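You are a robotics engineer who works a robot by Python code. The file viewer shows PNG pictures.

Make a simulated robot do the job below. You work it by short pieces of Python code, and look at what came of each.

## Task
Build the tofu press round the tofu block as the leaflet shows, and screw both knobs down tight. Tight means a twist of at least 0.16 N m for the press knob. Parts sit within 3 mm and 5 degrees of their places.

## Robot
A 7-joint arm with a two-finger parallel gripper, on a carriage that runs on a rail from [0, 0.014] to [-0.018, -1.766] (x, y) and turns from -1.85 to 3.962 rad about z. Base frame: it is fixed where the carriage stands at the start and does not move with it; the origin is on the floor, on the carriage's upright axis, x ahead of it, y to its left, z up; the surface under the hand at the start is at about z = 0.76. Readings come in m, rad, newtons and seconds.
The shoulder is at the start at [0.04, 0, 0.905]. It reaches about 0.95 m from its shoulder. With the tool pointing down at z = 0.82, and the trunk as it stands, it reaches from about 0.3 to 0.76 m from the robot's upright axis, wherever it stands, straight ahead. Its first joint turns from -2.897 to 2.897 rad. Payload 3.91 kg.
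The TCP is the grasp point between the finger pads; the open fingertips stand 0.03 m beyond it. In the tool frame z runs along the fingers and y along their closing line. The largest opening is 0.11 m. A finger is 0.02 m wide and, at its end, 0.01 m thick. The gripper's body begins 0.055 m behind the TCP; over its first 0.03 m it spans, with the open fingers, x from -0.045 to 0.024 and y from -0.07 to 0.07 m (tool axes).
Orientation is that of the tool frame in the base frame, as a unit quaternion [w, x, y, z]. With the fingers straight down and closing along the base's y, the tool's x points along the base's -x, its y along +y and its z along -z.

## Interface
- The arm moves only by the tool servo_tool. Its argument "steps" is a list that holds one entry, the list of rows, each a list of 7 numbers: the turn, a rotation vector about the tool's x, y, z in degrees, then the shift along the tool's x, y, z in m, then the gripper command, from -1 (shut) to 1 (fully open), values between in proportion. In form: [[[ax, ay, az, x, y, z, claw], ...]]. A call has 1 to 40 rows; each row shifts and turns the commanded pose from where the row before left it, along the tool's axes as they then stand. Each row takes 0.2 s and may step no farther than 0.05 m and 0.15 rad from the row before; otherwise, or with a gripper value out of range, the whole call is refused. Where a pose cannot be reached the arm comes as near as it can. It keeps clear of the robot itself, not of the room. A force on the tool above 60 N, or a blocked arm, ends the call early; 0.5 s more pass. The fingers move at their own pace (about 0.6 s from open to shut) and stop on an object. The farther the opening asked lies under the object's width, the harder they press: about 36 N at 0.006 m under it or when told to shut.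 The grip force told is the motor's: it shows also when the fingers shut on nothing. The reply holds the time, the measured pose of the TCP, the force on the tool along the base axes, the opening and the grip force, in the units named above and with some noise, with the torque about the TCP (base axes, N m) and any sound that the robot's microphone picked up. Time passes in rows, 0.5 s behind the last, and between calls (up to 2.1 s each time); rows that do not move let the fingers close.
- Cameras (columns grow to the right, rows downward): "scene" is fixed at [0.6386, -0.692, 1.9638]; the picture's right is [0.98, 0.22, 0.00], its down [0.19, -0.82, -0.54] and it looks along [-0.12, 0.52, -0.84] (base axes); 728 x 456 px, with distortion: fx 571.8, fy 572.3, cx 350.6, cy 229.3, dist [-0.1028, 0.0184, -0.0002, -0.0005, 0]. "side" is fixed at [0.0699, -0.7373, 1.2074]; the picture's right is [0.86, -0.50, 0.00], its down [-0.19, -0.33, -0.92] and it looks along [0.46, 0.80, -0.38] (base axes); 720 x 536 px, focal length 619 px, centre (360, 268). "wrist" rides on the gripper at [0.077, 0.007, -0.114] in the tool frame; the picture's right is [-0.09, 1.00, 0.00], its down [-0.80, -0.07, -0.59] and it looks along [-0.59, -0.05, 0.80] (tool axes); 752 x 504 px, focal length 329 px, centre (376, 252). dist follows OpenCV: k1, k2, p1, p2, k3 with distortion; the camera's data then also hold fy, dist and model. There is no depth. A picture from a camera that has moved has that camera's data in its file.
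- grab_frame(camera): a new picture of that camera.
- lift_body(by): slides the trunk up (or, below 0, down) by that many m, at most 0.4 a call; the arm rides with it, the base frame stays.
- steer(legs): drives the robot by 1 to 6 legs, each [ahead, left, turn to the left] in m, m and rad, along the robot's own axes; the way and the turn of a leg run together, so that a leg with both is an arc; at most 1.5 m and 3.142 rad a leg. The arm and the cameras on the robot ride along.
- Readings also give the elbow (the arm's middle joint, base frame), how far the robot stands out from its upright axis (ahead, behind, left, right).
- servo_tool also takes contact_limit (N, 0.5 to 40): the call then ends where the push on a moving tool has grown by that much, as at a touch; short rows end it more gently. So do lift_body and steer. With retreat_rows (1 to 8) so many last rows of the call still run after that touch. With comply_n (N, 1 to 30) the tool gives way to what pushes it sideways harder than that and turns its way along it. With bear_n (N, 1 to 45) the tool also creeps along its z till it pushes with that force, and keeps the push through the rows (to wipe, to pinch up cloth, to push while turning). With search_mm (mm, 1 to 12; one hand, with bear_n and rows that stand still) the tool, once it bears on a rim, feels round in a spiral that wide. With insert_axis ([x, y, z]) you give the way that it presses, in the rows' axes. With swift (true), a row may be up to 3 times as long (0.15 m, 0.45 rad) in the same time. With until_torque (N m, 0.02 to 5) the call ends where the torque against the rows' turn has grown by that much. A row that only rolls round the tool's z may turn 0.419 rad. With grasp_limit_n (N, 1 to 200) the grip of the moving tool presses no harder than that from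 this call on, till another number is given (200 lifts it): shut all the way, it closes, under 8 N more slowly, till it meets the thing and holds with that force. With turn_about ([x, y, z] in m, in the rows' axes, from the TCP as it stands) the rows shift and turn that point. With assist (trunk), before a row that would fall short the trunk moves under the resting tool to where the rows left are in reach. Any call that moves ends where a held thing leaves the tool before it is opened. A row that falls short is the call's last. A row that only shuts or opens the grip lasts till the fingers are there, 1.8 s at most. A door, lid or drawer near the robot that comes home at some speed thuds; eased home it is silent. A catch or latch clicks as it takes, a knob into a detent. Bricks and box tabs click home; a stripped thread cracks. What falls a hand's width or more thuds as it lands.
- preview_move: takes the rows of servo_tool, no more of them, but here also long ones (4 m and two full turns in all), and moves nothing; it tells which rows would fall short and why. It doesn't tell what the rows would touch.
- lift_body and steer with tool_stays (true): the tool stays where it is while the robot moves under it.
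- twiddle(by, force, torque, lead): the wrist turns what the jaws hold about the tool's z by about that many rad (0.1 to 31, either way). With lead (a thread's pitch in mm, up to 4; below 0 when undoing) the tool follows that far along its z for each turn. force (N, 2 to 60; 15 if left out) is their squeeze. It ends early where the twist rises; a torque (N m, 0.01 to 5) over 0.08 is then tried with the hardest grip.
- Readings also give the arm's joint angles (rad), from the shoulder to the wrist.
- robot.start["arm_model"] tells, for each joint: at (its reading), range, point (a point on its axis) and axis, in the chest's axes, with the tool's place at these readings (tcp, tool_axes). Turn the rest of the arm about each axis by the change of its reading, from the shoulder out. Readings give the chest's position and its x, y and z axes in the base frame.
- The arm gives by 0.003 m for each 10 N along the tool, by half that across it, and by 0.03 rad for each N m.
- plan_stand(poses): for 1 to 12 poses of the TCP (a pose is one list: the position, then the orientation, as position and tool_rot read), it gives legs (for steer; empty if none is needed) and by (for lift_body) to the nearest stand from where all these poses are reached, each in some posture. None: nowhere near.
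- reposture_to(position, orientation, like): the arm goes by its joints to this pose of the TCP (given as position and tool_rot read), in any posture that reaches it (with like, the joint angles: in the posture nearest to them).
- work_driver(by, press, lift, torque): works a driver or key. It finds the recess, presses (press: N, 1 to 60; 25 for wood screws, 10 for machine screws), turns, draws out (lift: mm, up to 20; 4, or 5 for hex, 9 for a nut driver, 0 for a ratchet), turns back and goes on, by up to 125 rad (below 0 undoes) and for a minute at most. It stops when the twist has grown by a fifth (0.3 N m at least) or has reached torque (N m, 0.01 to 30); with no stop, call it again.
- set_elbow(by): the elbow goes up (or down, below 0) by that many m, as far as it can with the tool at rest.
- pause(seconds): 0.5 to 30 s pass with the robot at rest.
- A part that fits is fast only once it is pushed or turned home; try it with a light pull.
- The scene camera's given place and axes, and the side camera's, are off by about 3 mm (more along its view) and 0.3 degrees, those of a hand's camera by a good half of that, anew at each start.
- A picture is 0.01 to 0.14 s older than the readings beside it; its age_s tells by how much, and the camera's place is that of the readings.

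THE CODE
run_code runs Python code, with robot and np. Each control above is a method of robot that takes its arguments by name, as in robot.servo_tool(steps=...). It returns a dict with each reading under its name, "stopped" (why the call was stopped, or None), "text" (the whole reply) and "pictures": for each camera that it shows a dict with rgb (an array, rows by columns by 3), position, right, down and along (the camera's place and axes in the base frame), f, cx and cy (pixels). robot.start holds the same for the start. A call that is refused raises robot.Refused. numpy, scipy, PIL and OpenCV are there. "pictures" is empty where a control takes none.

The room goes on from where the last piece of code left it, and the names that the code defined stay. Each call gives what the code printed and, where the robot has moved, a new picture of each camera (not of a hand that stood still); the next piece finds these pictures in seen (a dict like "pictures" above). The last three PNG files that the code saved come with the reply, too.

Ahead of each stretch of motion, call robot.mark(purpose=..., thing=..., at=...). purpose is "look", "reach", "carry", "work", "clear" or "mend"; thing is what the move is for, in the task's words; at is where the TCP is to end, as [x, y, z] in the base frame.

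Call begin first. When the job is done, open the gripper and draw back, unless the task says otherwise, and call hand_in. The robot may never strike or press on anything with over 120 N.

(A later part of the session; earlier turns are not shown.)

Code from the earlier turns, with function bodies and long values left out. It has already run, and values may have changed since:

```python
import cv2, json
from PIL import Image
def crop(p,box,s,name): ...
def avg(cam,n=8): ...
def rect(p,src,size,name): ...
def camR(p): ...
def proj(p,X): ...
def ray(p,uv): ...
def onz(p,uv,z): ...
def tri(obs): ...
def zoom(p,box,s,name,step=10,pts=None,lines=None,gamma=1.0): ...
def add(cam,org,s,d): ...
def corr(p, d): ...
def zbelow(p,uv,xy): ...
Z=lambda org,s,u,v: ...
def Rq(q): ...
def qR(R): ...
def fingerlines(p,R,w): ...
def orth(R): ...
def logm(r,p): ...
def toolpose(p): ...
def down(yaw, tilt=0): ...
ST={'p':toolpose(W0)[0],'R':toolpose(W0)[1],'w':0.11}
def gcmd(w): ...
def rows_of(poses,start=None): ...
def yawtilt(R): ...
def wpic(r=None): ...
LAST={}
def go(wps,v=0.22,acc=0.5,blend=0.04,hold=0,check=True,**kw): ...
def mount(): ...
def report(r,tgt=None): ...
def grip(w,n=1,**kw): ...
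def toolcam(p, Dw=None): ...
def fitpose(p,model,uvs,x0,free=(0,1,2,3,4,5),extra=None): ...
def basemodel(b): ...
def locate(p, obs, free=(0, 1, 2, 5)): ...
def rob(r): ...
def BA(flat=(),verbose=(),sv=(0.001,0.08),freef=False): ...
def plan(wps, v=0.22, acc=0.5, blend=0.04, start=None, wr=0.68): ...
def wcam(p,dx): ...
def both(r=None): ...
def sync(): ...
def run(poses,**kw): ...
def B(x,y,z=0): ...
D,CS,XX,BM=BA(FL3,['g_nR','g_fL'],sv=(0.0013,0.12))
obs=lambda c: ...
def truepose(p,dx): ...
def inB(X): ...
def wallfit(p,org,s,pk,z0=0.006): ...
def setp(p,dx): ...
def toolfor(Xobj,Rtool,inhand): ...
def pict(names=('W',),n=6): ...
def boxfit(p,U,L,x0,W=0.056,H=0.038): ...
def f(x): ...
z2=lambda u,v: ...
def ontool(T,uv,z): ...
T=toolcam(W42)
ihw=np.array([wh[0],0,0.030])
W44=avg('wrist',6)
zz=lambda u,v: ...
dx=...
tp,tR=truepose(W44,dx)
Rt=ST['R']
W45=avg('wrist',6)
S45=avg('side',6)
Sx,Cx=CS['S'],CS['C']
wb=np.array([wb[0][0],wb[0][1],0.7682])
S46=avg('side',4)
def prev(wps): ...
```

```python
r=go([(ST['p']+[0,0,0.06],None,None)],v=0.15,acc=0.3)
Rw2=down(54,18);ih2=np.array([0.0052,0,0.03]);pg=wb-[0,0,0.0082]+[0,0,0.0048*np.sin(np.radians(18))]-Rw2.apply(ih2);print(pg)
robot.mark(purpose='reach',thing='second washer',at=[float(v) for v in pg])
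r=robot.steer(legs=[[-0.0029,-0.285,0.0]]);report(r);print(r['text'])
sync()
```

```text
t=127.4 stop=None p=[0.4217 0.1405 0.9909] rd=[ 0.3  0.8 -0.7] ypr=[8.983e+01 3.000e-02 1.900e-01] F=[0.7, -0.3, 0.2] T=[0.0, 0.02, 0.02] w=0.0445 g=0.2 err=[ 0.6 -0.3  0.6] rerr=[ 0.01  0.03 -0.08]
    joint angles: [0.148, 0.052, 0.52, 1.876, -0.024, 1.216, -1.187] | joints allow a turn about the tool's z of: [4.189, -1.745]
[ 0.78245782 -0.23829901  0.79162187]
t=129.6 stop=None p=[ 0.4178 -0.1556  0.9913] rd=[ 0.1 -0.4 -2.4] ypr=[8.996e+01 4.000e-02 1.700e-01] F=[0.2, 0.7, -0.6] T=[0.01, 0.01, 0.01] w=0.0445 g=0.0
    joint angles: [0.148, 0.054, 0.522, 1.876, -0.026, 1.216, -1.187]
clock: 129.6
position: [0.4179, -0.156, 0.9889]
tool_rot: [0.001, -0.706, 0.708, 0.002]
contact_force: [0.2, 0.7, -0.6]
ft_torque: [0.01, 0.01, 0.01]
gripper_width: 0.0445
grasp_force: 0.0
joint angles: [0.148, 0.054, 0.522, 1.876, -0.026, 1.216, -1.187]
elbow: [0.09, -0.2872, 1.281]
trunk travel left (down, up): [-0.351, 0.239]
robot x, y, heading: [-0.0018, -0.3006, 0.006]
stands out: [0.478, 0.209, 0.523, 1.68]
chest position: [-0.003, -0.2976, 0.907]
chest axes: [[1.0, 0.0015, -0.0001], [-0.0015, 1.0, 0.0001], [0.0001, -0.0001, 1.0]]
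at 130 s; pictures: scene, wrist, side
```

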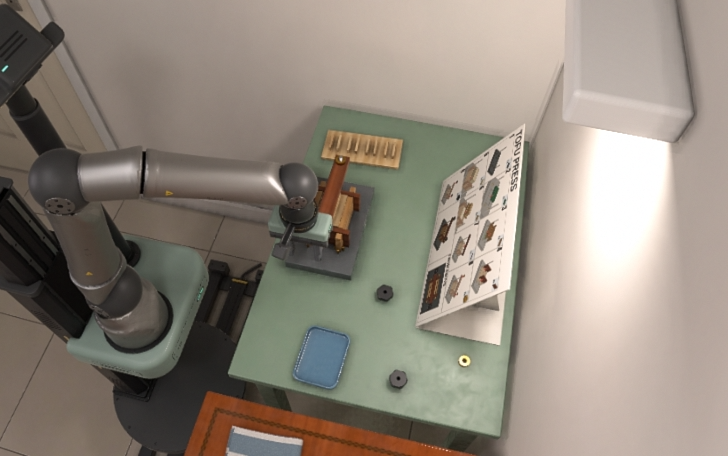

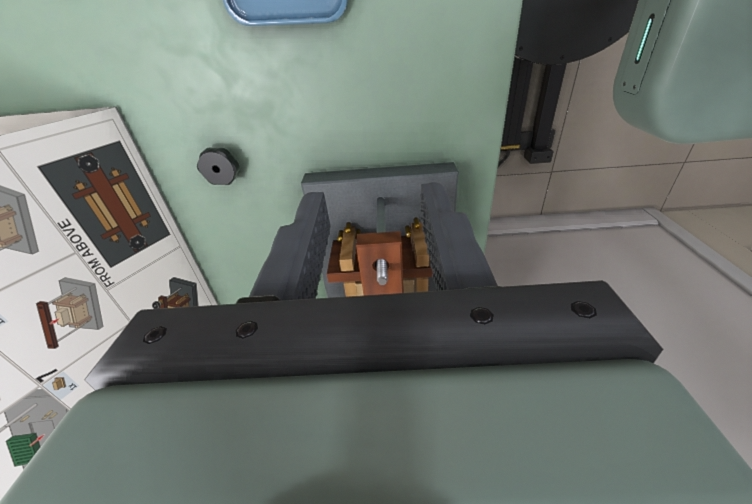

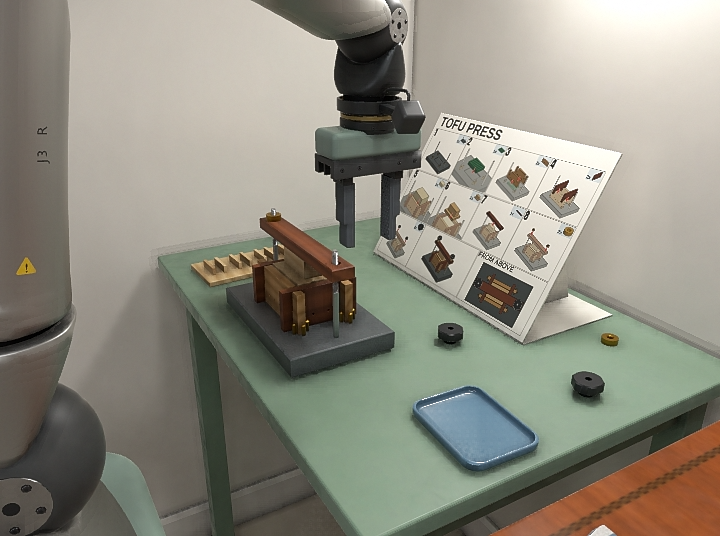

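```python
hv=pg-Rw2.apply([0,0,0.018])
r=go([([0.62,-0.29,0.92],down(62,12),None),(pg-Rw2.apply([0,0,0.06])+[0,-0.008,0],Rw2,None),(hv,None,None)],v=0.18,acc=0.2,blend=0.03,hold=2)
W47=avg('wrist',6);S47=avg('side',6)
zoom(W47,(290,130,460,260),7,'a.png',gamma=0.9)
zoom(S47,(520,200,720,400),4,'b.png',gamma=0.8)
```

```text
t=133.6 stop=None p=[ 0.7791 -0.2447  0.8093] rd=[ 0.5  1.  -1.3] ypr=[ 55.64 -10.34  14.57] F=[-0.3, 0.4, -0.5] T=[0.06, 0.0, -0.01] w=0.0445 g=0.0 err=[-0.  -1.9  0.6] rerr=[-0.2   0.05  0.3 ]
    mean force: [-0.05, 0.07, 0.17] | joint angles: [0.103, 1.061, 0.286, 0.794, -0.002, 1.112, -0.93] | joints allow a turn about the tool's z of: [4.189, -2.269]
at 134 s; pictures: scene, wrist, side, a.png, b.png
```

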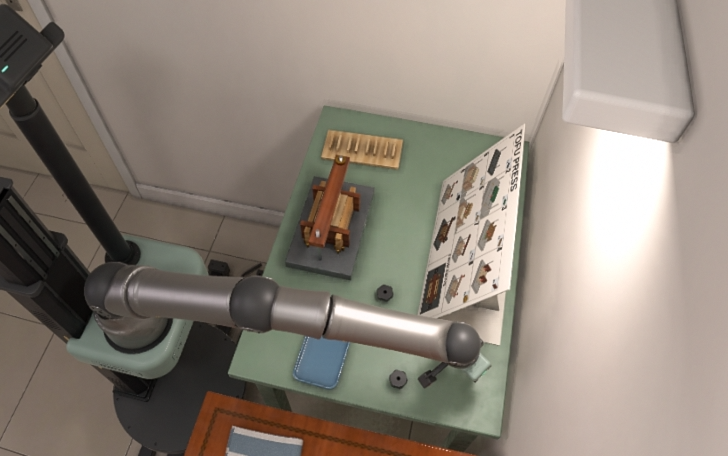

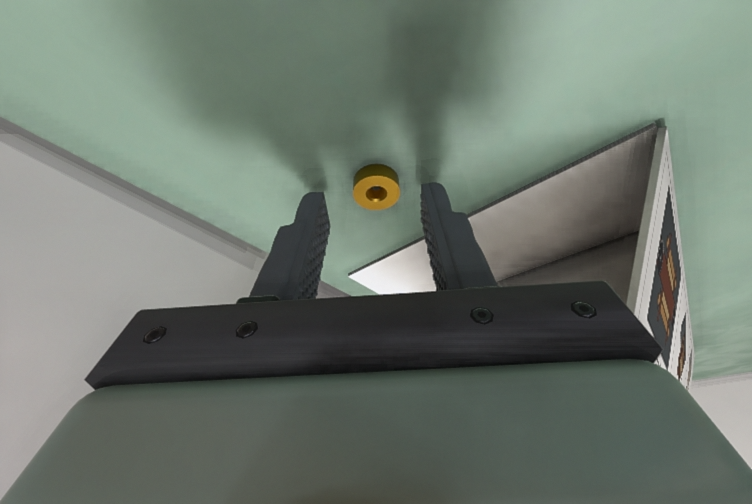

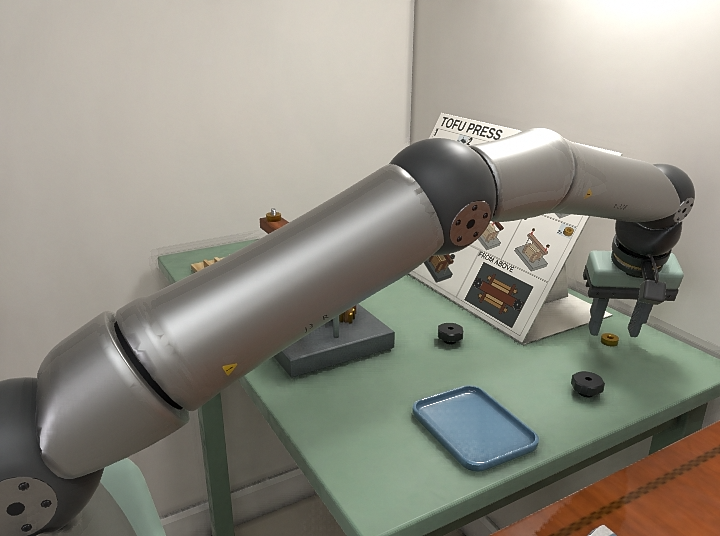

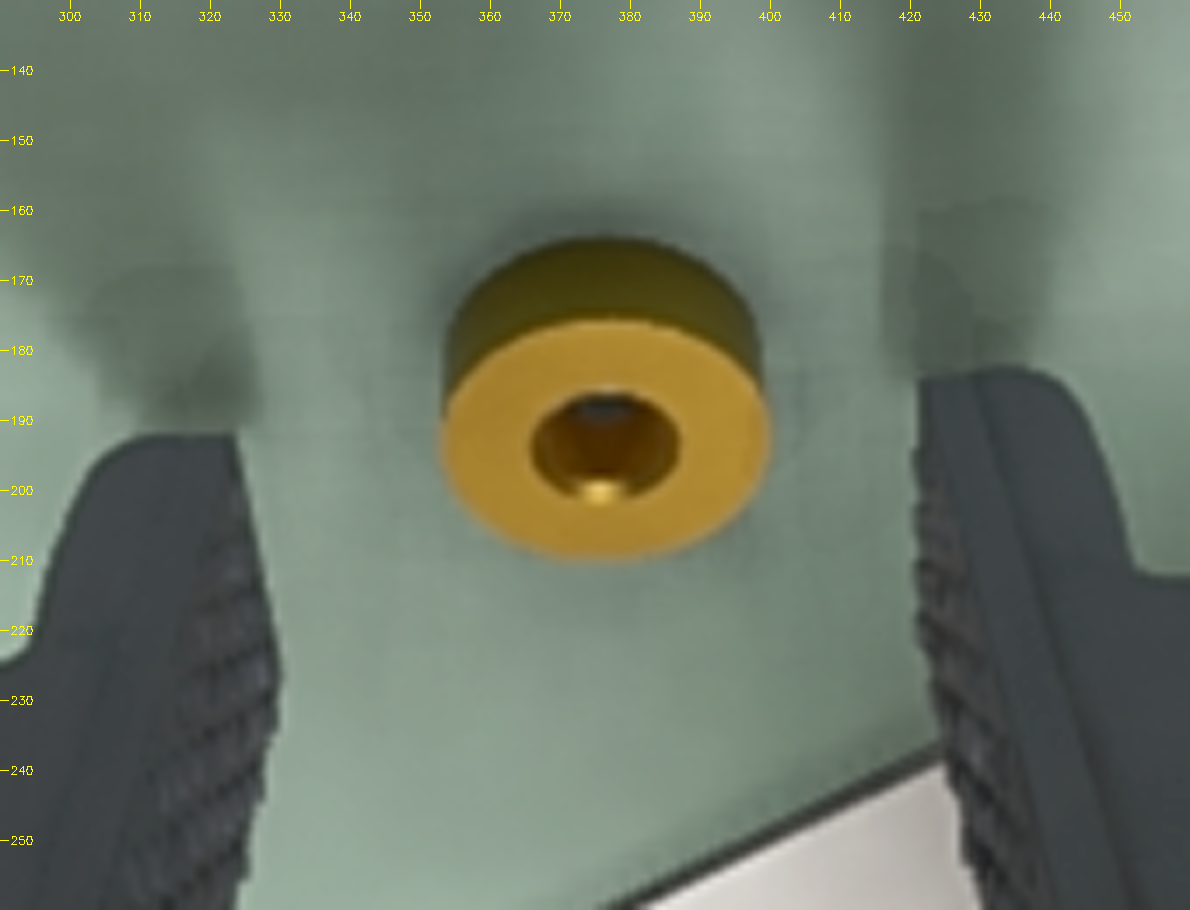

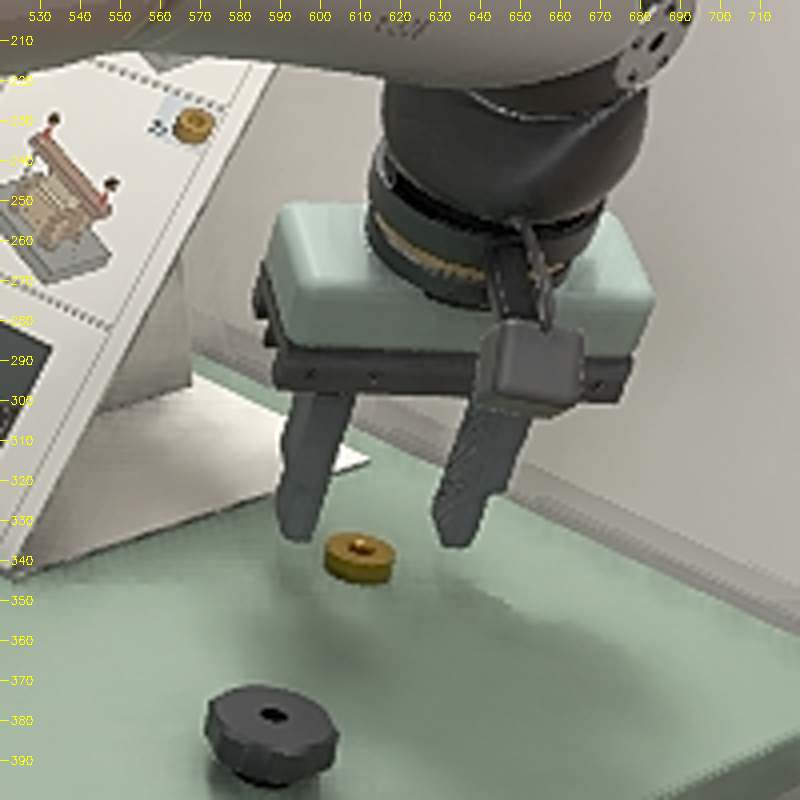

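```python
zz=lambda u,v:Z((290,130),7,u,v)
c47=wcam(W47,np.zeros(6));tp,tR=toolpose(W47)
for z in(0.766,0.768,0.770):
    P=[onz(c47,zz(*a),z) for a in((439,449),(773,437),(606,317),(606,565))]
    print(z,'dia',(np.linalg.norm(P[0]-P[1])*1000).round(2),(np.linalg.norm(P[2]-P[3])*1000).round(2),((P[2]+P[3])/2).round(4))
P=[onz(c47,zz(*a),0.768) for a in((439,449),(773,437),(606,317),(606,565))];wc=(P[2]+P[3])/2
ST.update(p=tp,R=tR)
pg=wc-[0,0,0.0082]+[0,0,0.0048*np.sin(np.radians(18))]-Rw2.apply(ih2);print(pg,tp)
r=go([(pg+[0,0,0.008],Rw2,None),(pg-[0,0,0.005],None,None)],v=0.014,acc=0.06,blend=0.002,contact_limit=2.5)
W48=avg('wrist',6)
zoom(W48,(290,130,460,260),7,'a.png',gamma=0.9)
```

```text
0.766 dia 24.97 25.47 [ 0.7881 -0.2306  0.766 ]
0.768 dia 24.57 25.07 [ 0.7869 -0.2321  0.768 ]
0.77 dia 24.17 24.66 [ 0.7857 -0.2336  0.77  ]
[ 0.78433443 -0.23561153  0.79142187] [ 0.7791497  -0.24473493  0.80932491]
t=136.2 stop=stopped in row 10: the force on the tool changed by as much as was asked; the commanded pose now lies on the row's line, as far along as the tool got p=[ 0.7862 -0.2349  0.7928] rd=[-0.8  0.9 -0.8] ypr=[ 55.02 -10.48  14.87] F=[1.1, 0.0, 0.2] T=[-0.01, 0.0, 0.02] w=0.0445 g=0.6 err=[1.9 0.7 6.4] rerr=[ 0.21  0.07 -0.32]
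    joint angles: [0.086, 1.105, 0.283, 0.752, 0.0, 1.107, -0.916] | joints allow a turn about the tool's z of: [4.189, -2.269] | stopped in row 10: the force on the tool changed by as much as was asked; the commanded pose now lies on the row's line, as far along as the tool got
at 136 s; pictures: scene, wrist, side, a.png
```

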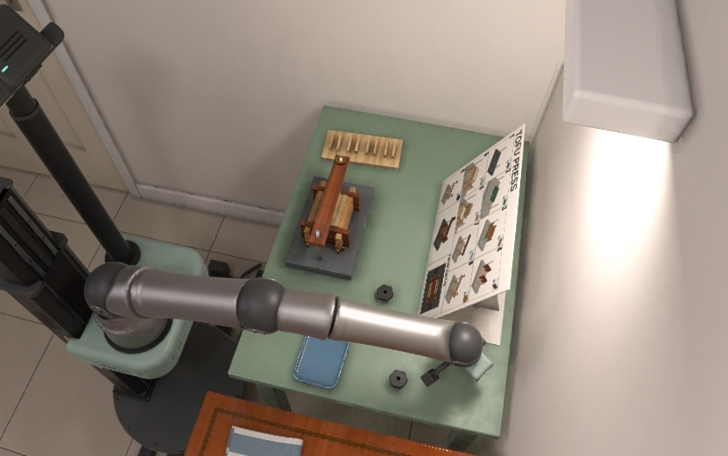

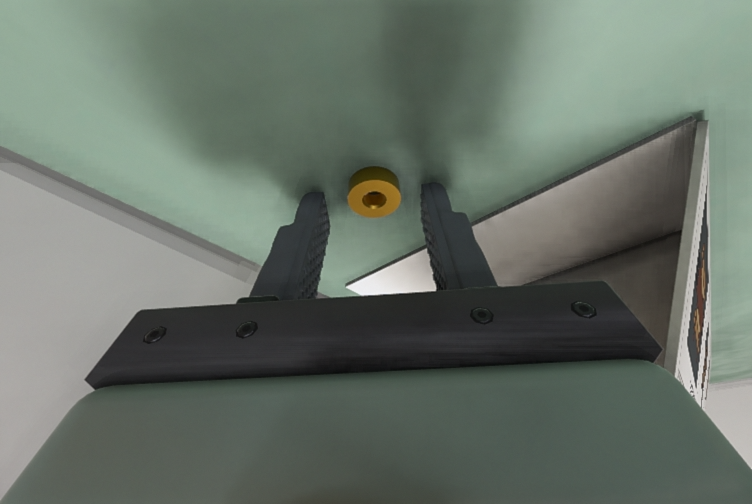

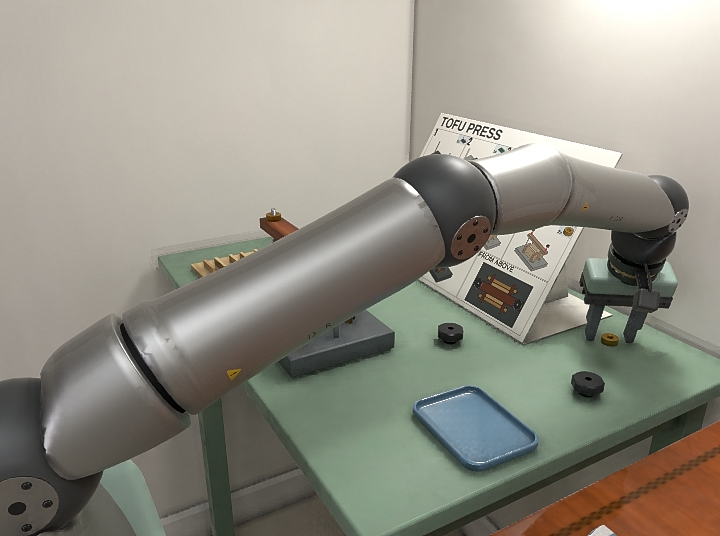

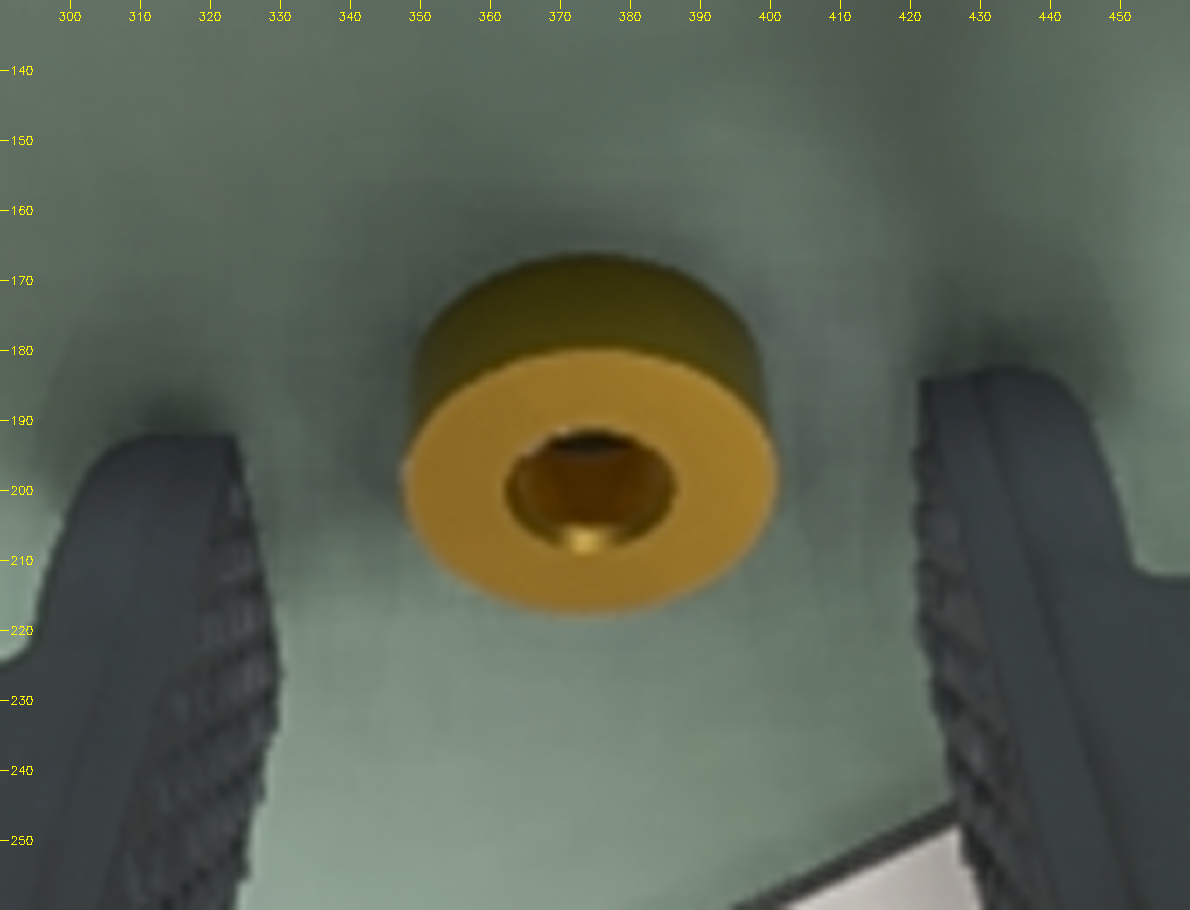

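```python
c48=wcam(W48,np.zeros(6));tp,tR=toolpose(W48);zt=(tp+tR.apply([0.01,0,0.03]))[2];print('table by fingertips',zt)
for dz in(0.006,0.008,0.010):
    P=[onz(c48,zz(*a),zt+dz) for a in((402,488),(779,476),(590,346),(590,617))];c=(P[2]+P[3])/2
    print(dz,'dia',(np.linalg.norm(P[0]-P[1])*1000).round(2),'top',(tR.inv().apply(c-tp)*1000).round(1),'bottom',(tR.inv().apply(c-[0,0,0.008]-tp)*1000).round(1))
```

```text
table by fingertips 0.7611809054251618
0.006 dia 24.66 top [ 4.8  0.6 25.4] bottom [ 7.3  0.6 33. ]
0.008 dia 24.19 top [ 6.2  0.7 22.8] bottom [ 8.7  0.7 30.4]
0.01 dia 23.73 top [ 7.5  0.9 20.3] bottom [10.   0.8 27.9]
at 136 s; pictures: none, as the robot has not moved
```

```python
dvec=np.array([-np.cos(np.radians(54)),-np.sin(np.radians(54)),0])
p=ST['p']+0.0037*dvec+ST['R'].apply([0,0.0006,0])
r=run([(ST['p']*0.5+p*0.5,ST['R'],0.044),(p,ST['R'],0.044),(p,ST['R'],0.044)])
W49=avg('wrist',6)
zoom(W49,(290,130,460,260),7,'a.png',gamma=0.9)
```

```text
t=136.8 stop=None p=[ 0.7822 -0.2361  0.7938] rd=[-0.1  1.2 -1. ] ypr=[ 55.03 -10.4   14.96] F=[0.3, 0.9, 0.5] T=[-0.02, -0.01, 0.0] w=0.0445 g=0.1 err=[-1.   1.   1.4] rerr=[0.08 0.07 0.03]
    joint angles: [0.094, 1.089, 0.286, 0.784, 0.002, 1.091, -0.92] | joints allow a turn about the tool's z of: [4.189, -2.269]
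at 137 s; pictures: scene, wrist, side, a.png
```

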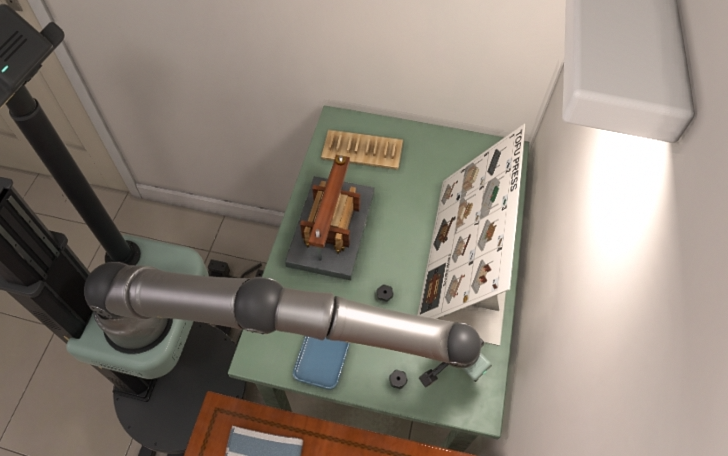

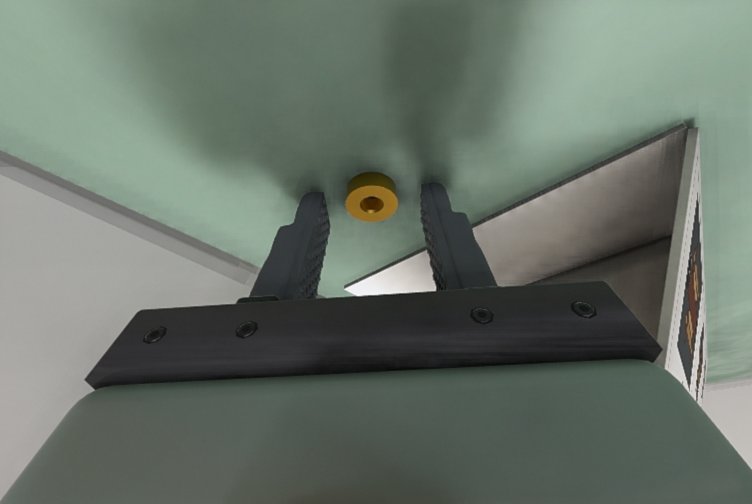

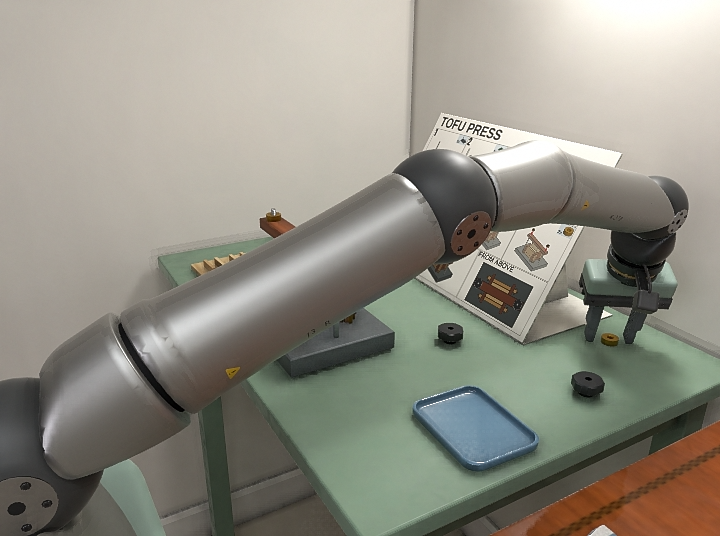

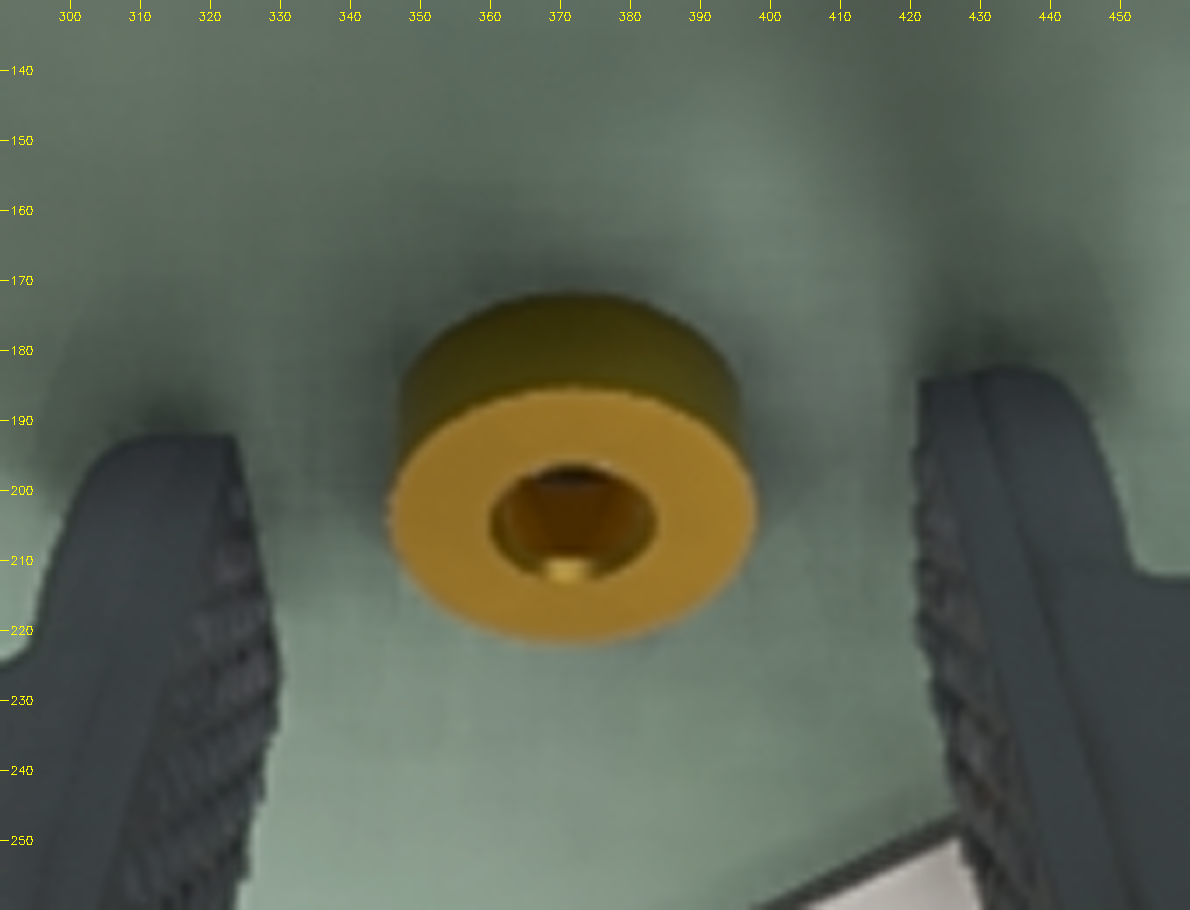

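```python
p=ST['p']-[0,0,0.0007]
r=run([(p,ST['R'],0.044),(p,ST['R'],0.0)],grasp_limit_n=22)
W50=avg('wrist',6)
robot.mark(purpose='carry',thing='second washer',at=[float(v) for v in B(0,-0.1048,0.14)])
r=go([(ST['p']-Rw2.apply([0,0,0.022]),None,None)],v=0.04,acc=0.1,hold=2)
W51=avg('wrist',6)
a=np.hstack([W50['rgb'][160:260,320:430],W51['rgb'][160:260,320:430]]);Image.fromarray(cv2.resize(a,None,fx=7,fy=7,interpolation=cv2.INTER_CUBIC)).save('a.png')
```

```text
t=138.1 stop=None p=[ 0.7807 -0.2369  0.792 ] rd=[ 0.2 -0.1 -0.9] ypr=[ 55.14 -10.53  14.99] F=[-0.1, -0.5, 2.8] T=[0.01, 0.02, 0.03] w=0.0229 g=20.2 err=[-2.5  0.2  0.3] rerr=[ 0.09 -0.08  0.1 ]
    joint angles: [0.094, 1.084, 0.286, 0.794, 0.002, 1.082, -0.92] | joints allow a turn about the tool's z of: [4.189, -2.269]
t=139.6 stop=None p=[ 0.7768 -0.2406  0.8128] rd=[ 0.3 -0.7 -1.9] ypr=[ 55.08 -10.64  14.98] F=[-0.2, -0.3, -0.2] T=[-0.04, 0.02, 0.0] w=0.0229 g=20.7 err=[-2.4  2.   0.1] rerr=[ 0.1  -0.17  0.01]
    mean force: [-0.06, -0.05, 0.04] | joint angles: [0.103, 1.049, 0.288, 0.812, 0.003, 1.103, -0.92] | joints allow a turn about the tool's z of: [4.189, -2.269]
at 140 s; pictures: scene, wrist, side, a.png
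```

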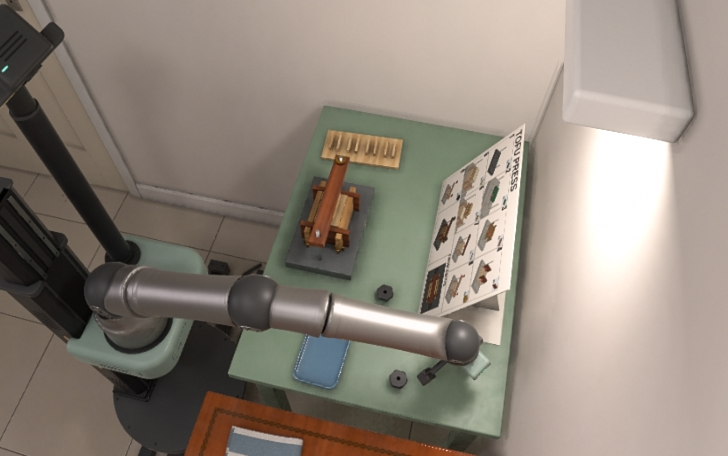

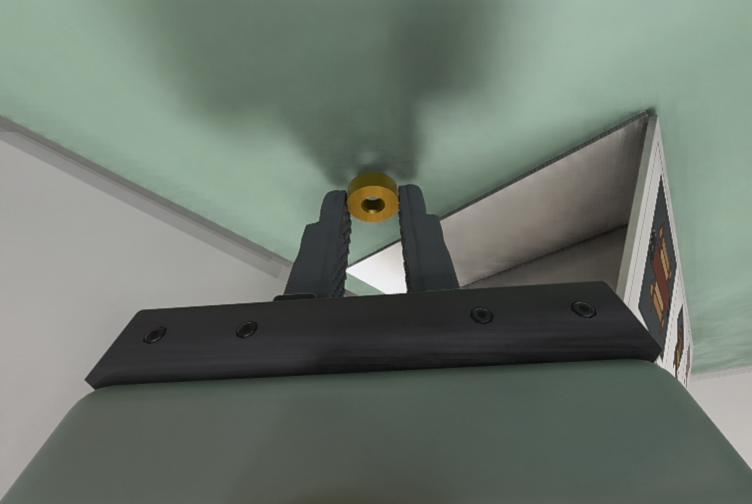

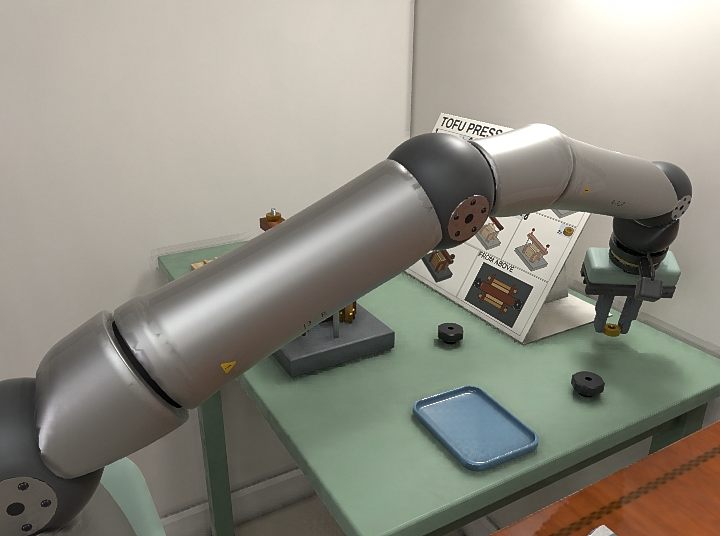

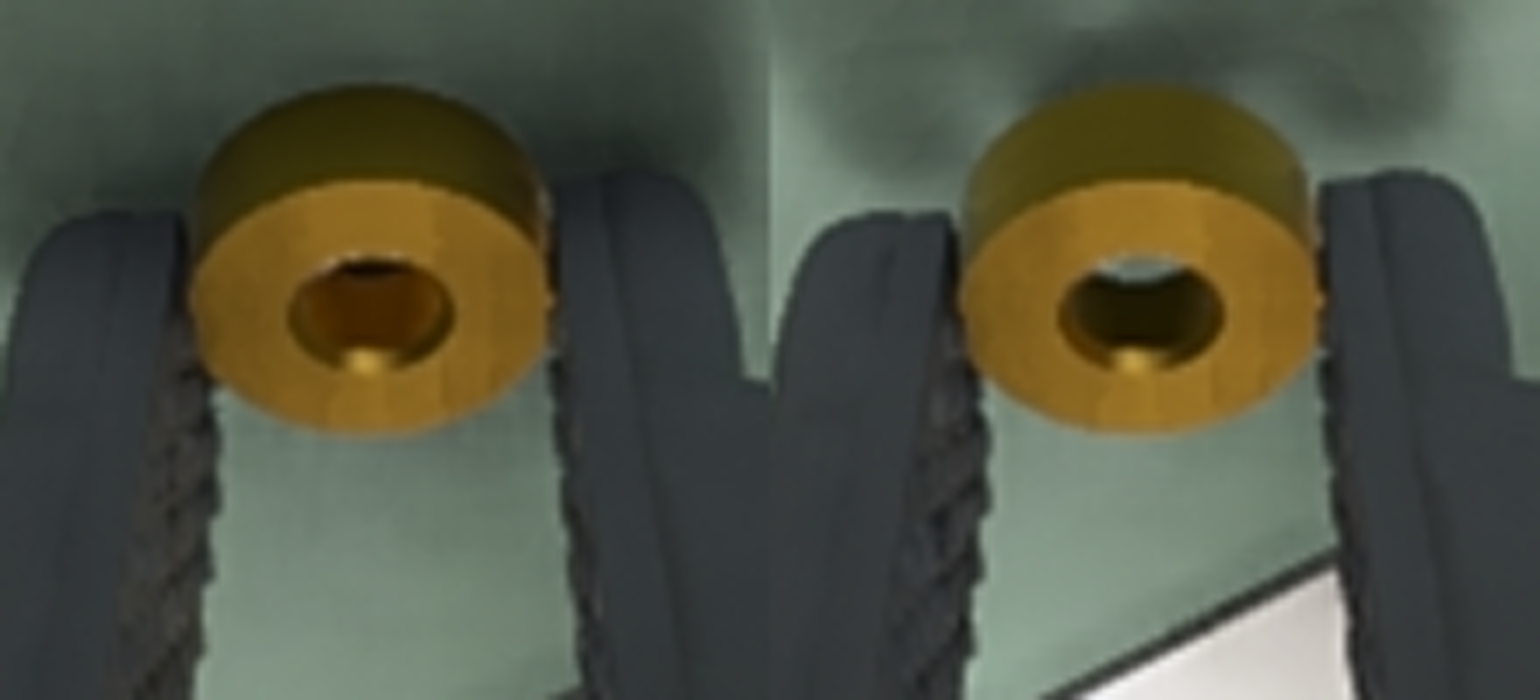

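```python
pw=avg('wrist',4);ps=avg('side',4);pc=avg('scene',4)
Image.fromarray(pw['rgb']).save('w.png');Image.fromarray(ps['rgb']).save('s.png');Image.fromarray(pc['rgb']).save('c.png')
print(toolpose(pw)[0], yawtilt(toolpose(pw)[1]))
print(LAST['r']['text'])
```

```text
[ 0.77676033 -0.24061485  0.81275494] [ 55.08 -10.64  14.98]
clock: 139.6
position: [0.7771, -0.2413, 0.8109]
tool_rot: [0.141, -0.446, 0.881, 0.072]
contact_force: [-0.2, -0.3, -0.2]
mean force: [-0.06, -0.05, 0.04]
ft_torque: [-0.04, 0.02, 0.0]
gripper_width: 0.0229
grasp_force: 20.7
joint angles: [0.103, 1.049, 0.288, 0.812, 0.003, 1.103, -0.92]
elbow: [0.3826, -0.3227, 1.0632]
joints allow a turn about the tool's z of: [4.189, -2.269]
trunk travel left (down, up): [-0.351, 0.239]
robot x, y, heading: [-0.0062, -0.2972, -0.006]
stands out: [0.829, 0.209, 0.524, 1.679]
chest position: [-0.0029, -0.2988, 0.9054]
chest axes: [[1.0, 0.0015, 0.0], [-0.0015, 1.0, 0.0], [0.0, 0.0, 1.0]]
at 140 s; pictures: w.png, s.png, c.png
```

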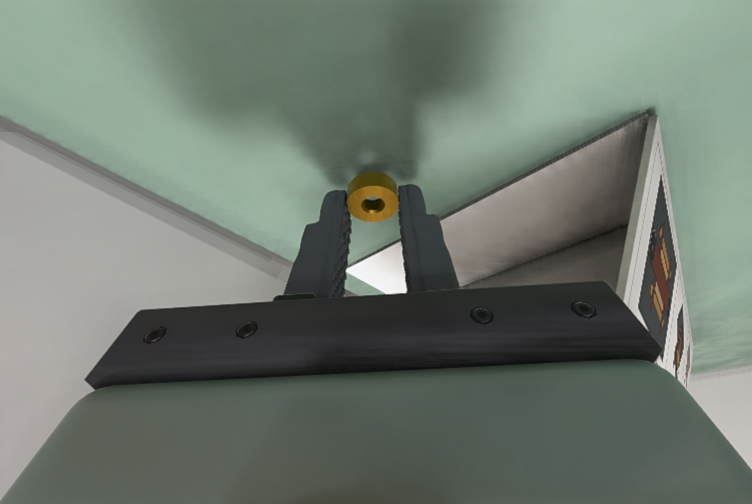

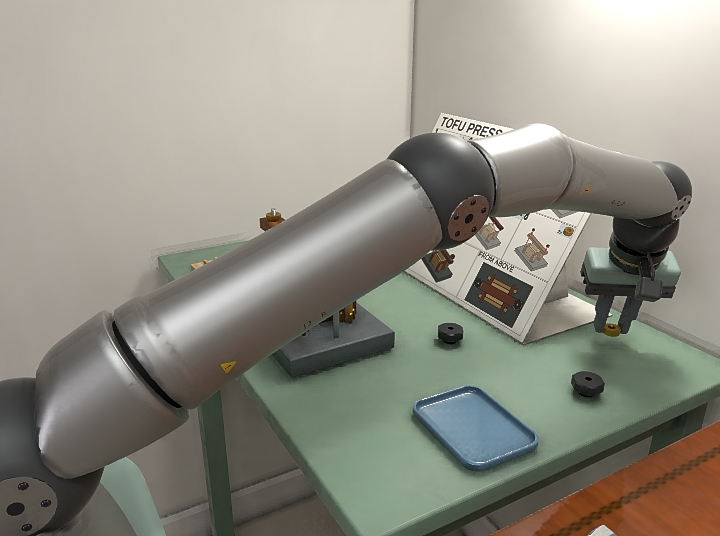

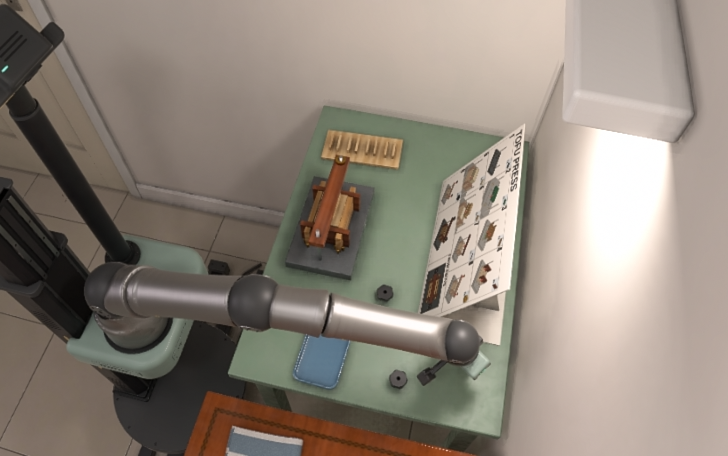

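```python
sync()
WB=np.array([0.0055,0,0.031])
Rn=down(70,18)
tgt=toolfor(XX['pn_t']+[0,0,0.030],Rn,WB)-np.array([0.0012,-0.0012,-0.0005])
print(tgt)
robot.mark(purpose='carry',thing='second washer',at=[float(v) for v in tgt-[0,0,0.048]])
r=go([((0.70,-0.275,0.90),down(56,18),None),((0.56,-0.22,0.985),down(62,18),None),(tgt,Rn,None)],v=0.22,acc=0.45,blend=0.08,hold=2)
pw=avg('wrist',6);ps=avg('side',6)
zoom(pw,(226,60,526,300),3,'w.png',step=20,pts=None)
zoom(ps,(270,160,420,330),5,'s.png')
```

```text
[ 0.41812194 -0.07383794  0.98089438]
t=142.9 stop=None p=[ 0.4199 -0.0735  0.9815] rd=[-1.1 -0.8 -0.9] ypr=[70.79 -6.3  16.74] F=[0.7, -0.2, -0.3] T=[0.01, -0.03, 0.03] w=0.0229 g=20.0 err=[1.8 0.4 0.6] rerr=[-0.23 -0.19 -0.18]
    mean force: [0.58, 0.43, -0.15] | joint angles: [0.122, 0.042, 0.571, 1.943, 0.236, 0.948, -0.89] | joints allow a turn about the tool's z of: [3.84, -2.094]
at 143 s; pictures: scene, wrist, side, w.png, s.png
```

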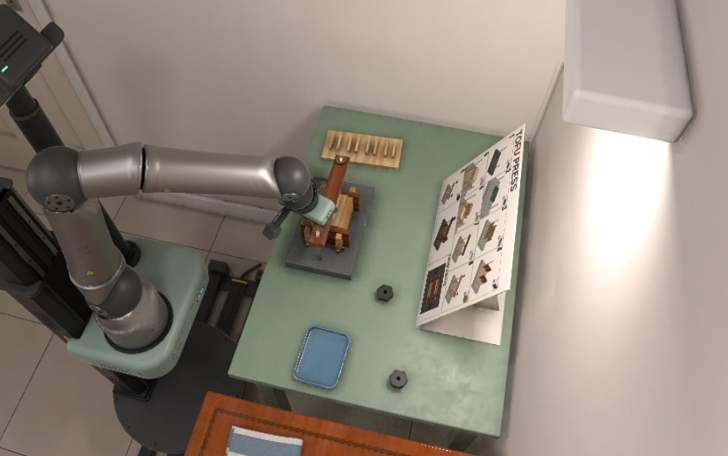

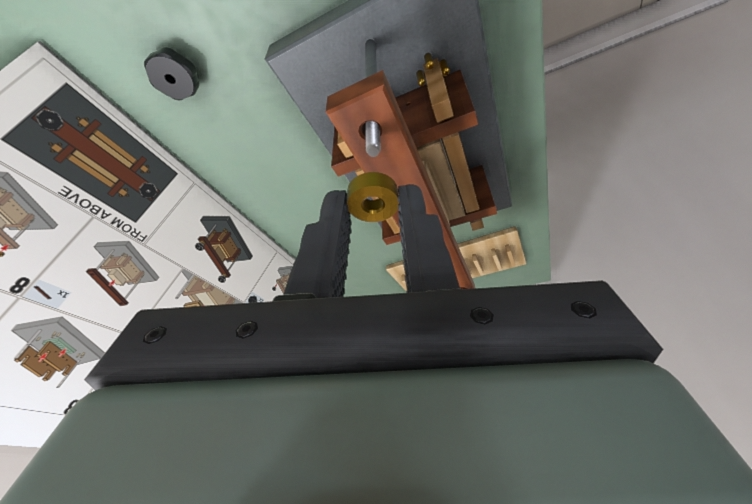

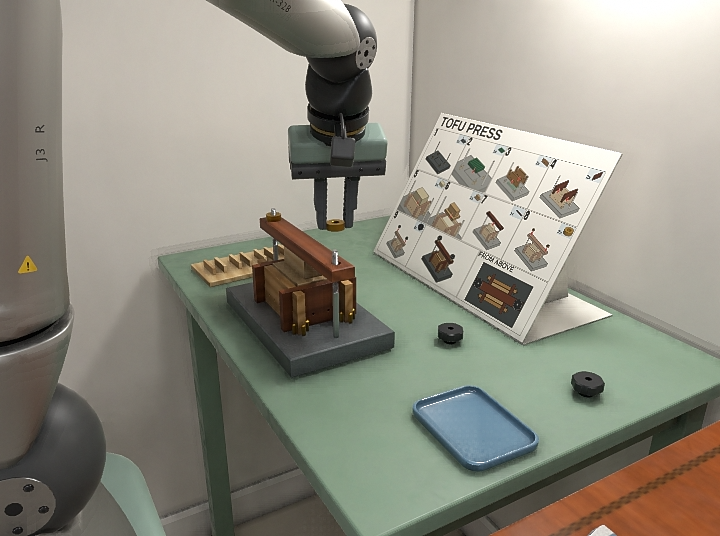

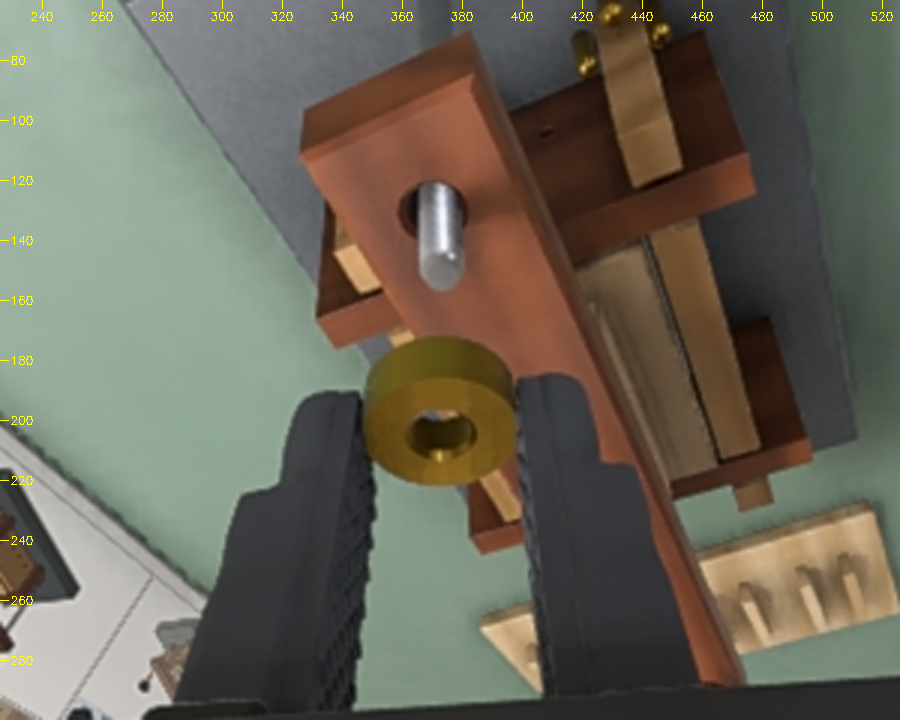

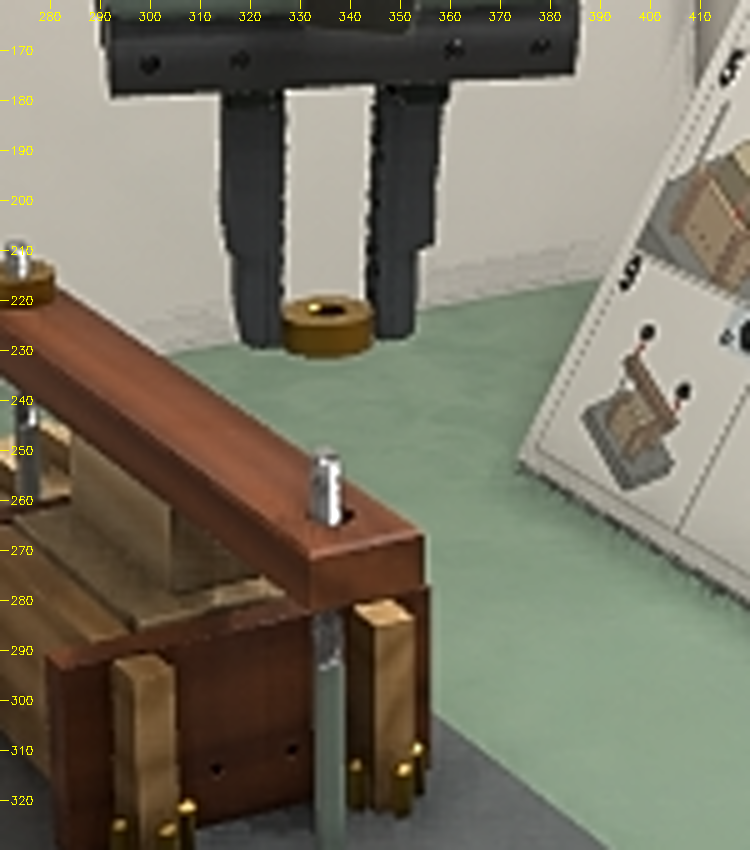

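```python
W=wcam(pw,np.r_[0.0012,-0.0012,-0.0005,0,0,0])
refs={'pn_t':XX['pn_t'],'pn_b':XX['pn_b'],'nd_L_o':B(-.0577,-.059,.059),'nd_L_i':B(-.0577,-.0472,.059),'nd_R_o':B(.0577,-.059,.059),'nd_R_i':B(.0577,-.0472,.059),'fd_L_i':B(-.0575,.047,.059),'fd_L_o':B(-.0575,.0589,.059),'lL_o':B(-.0426,-.0749,.059),'lL_i':B(-.0309,-.0749,.059),'b_nR':XX['b_nR'],'fd_R_o':B(.0575,.0589,.059)}
for k,v in refs.items(): print(k,proj(W,[v])[0].round(1))
zoom(W,(310,30,510,230),5,'w.png',pts=list(refs.values()),gamma=0.8)
zoom(W,(345,110,405,230),9,'w2.png',step=5,gamma=0.8)
```

```text
pn_t [374.9 150.5]
pn_b [371.3  42.8]
nd_L_o [475.9 107.9]
nd_L_i [478.9 121.9]
nd_R_o [331.5 164.9]
nd_R_i [338.7 175.1]
fd_L_i [496.6 204.5]
fd_L_o [498.3 212.3]
lL_o [448.9  96.7]
lL_i [432.  103.7]
b_nR [265.9  58.7]
fd_R_o [387.9 244. ]
at 143 s; pictures: w.png, w2.png
```

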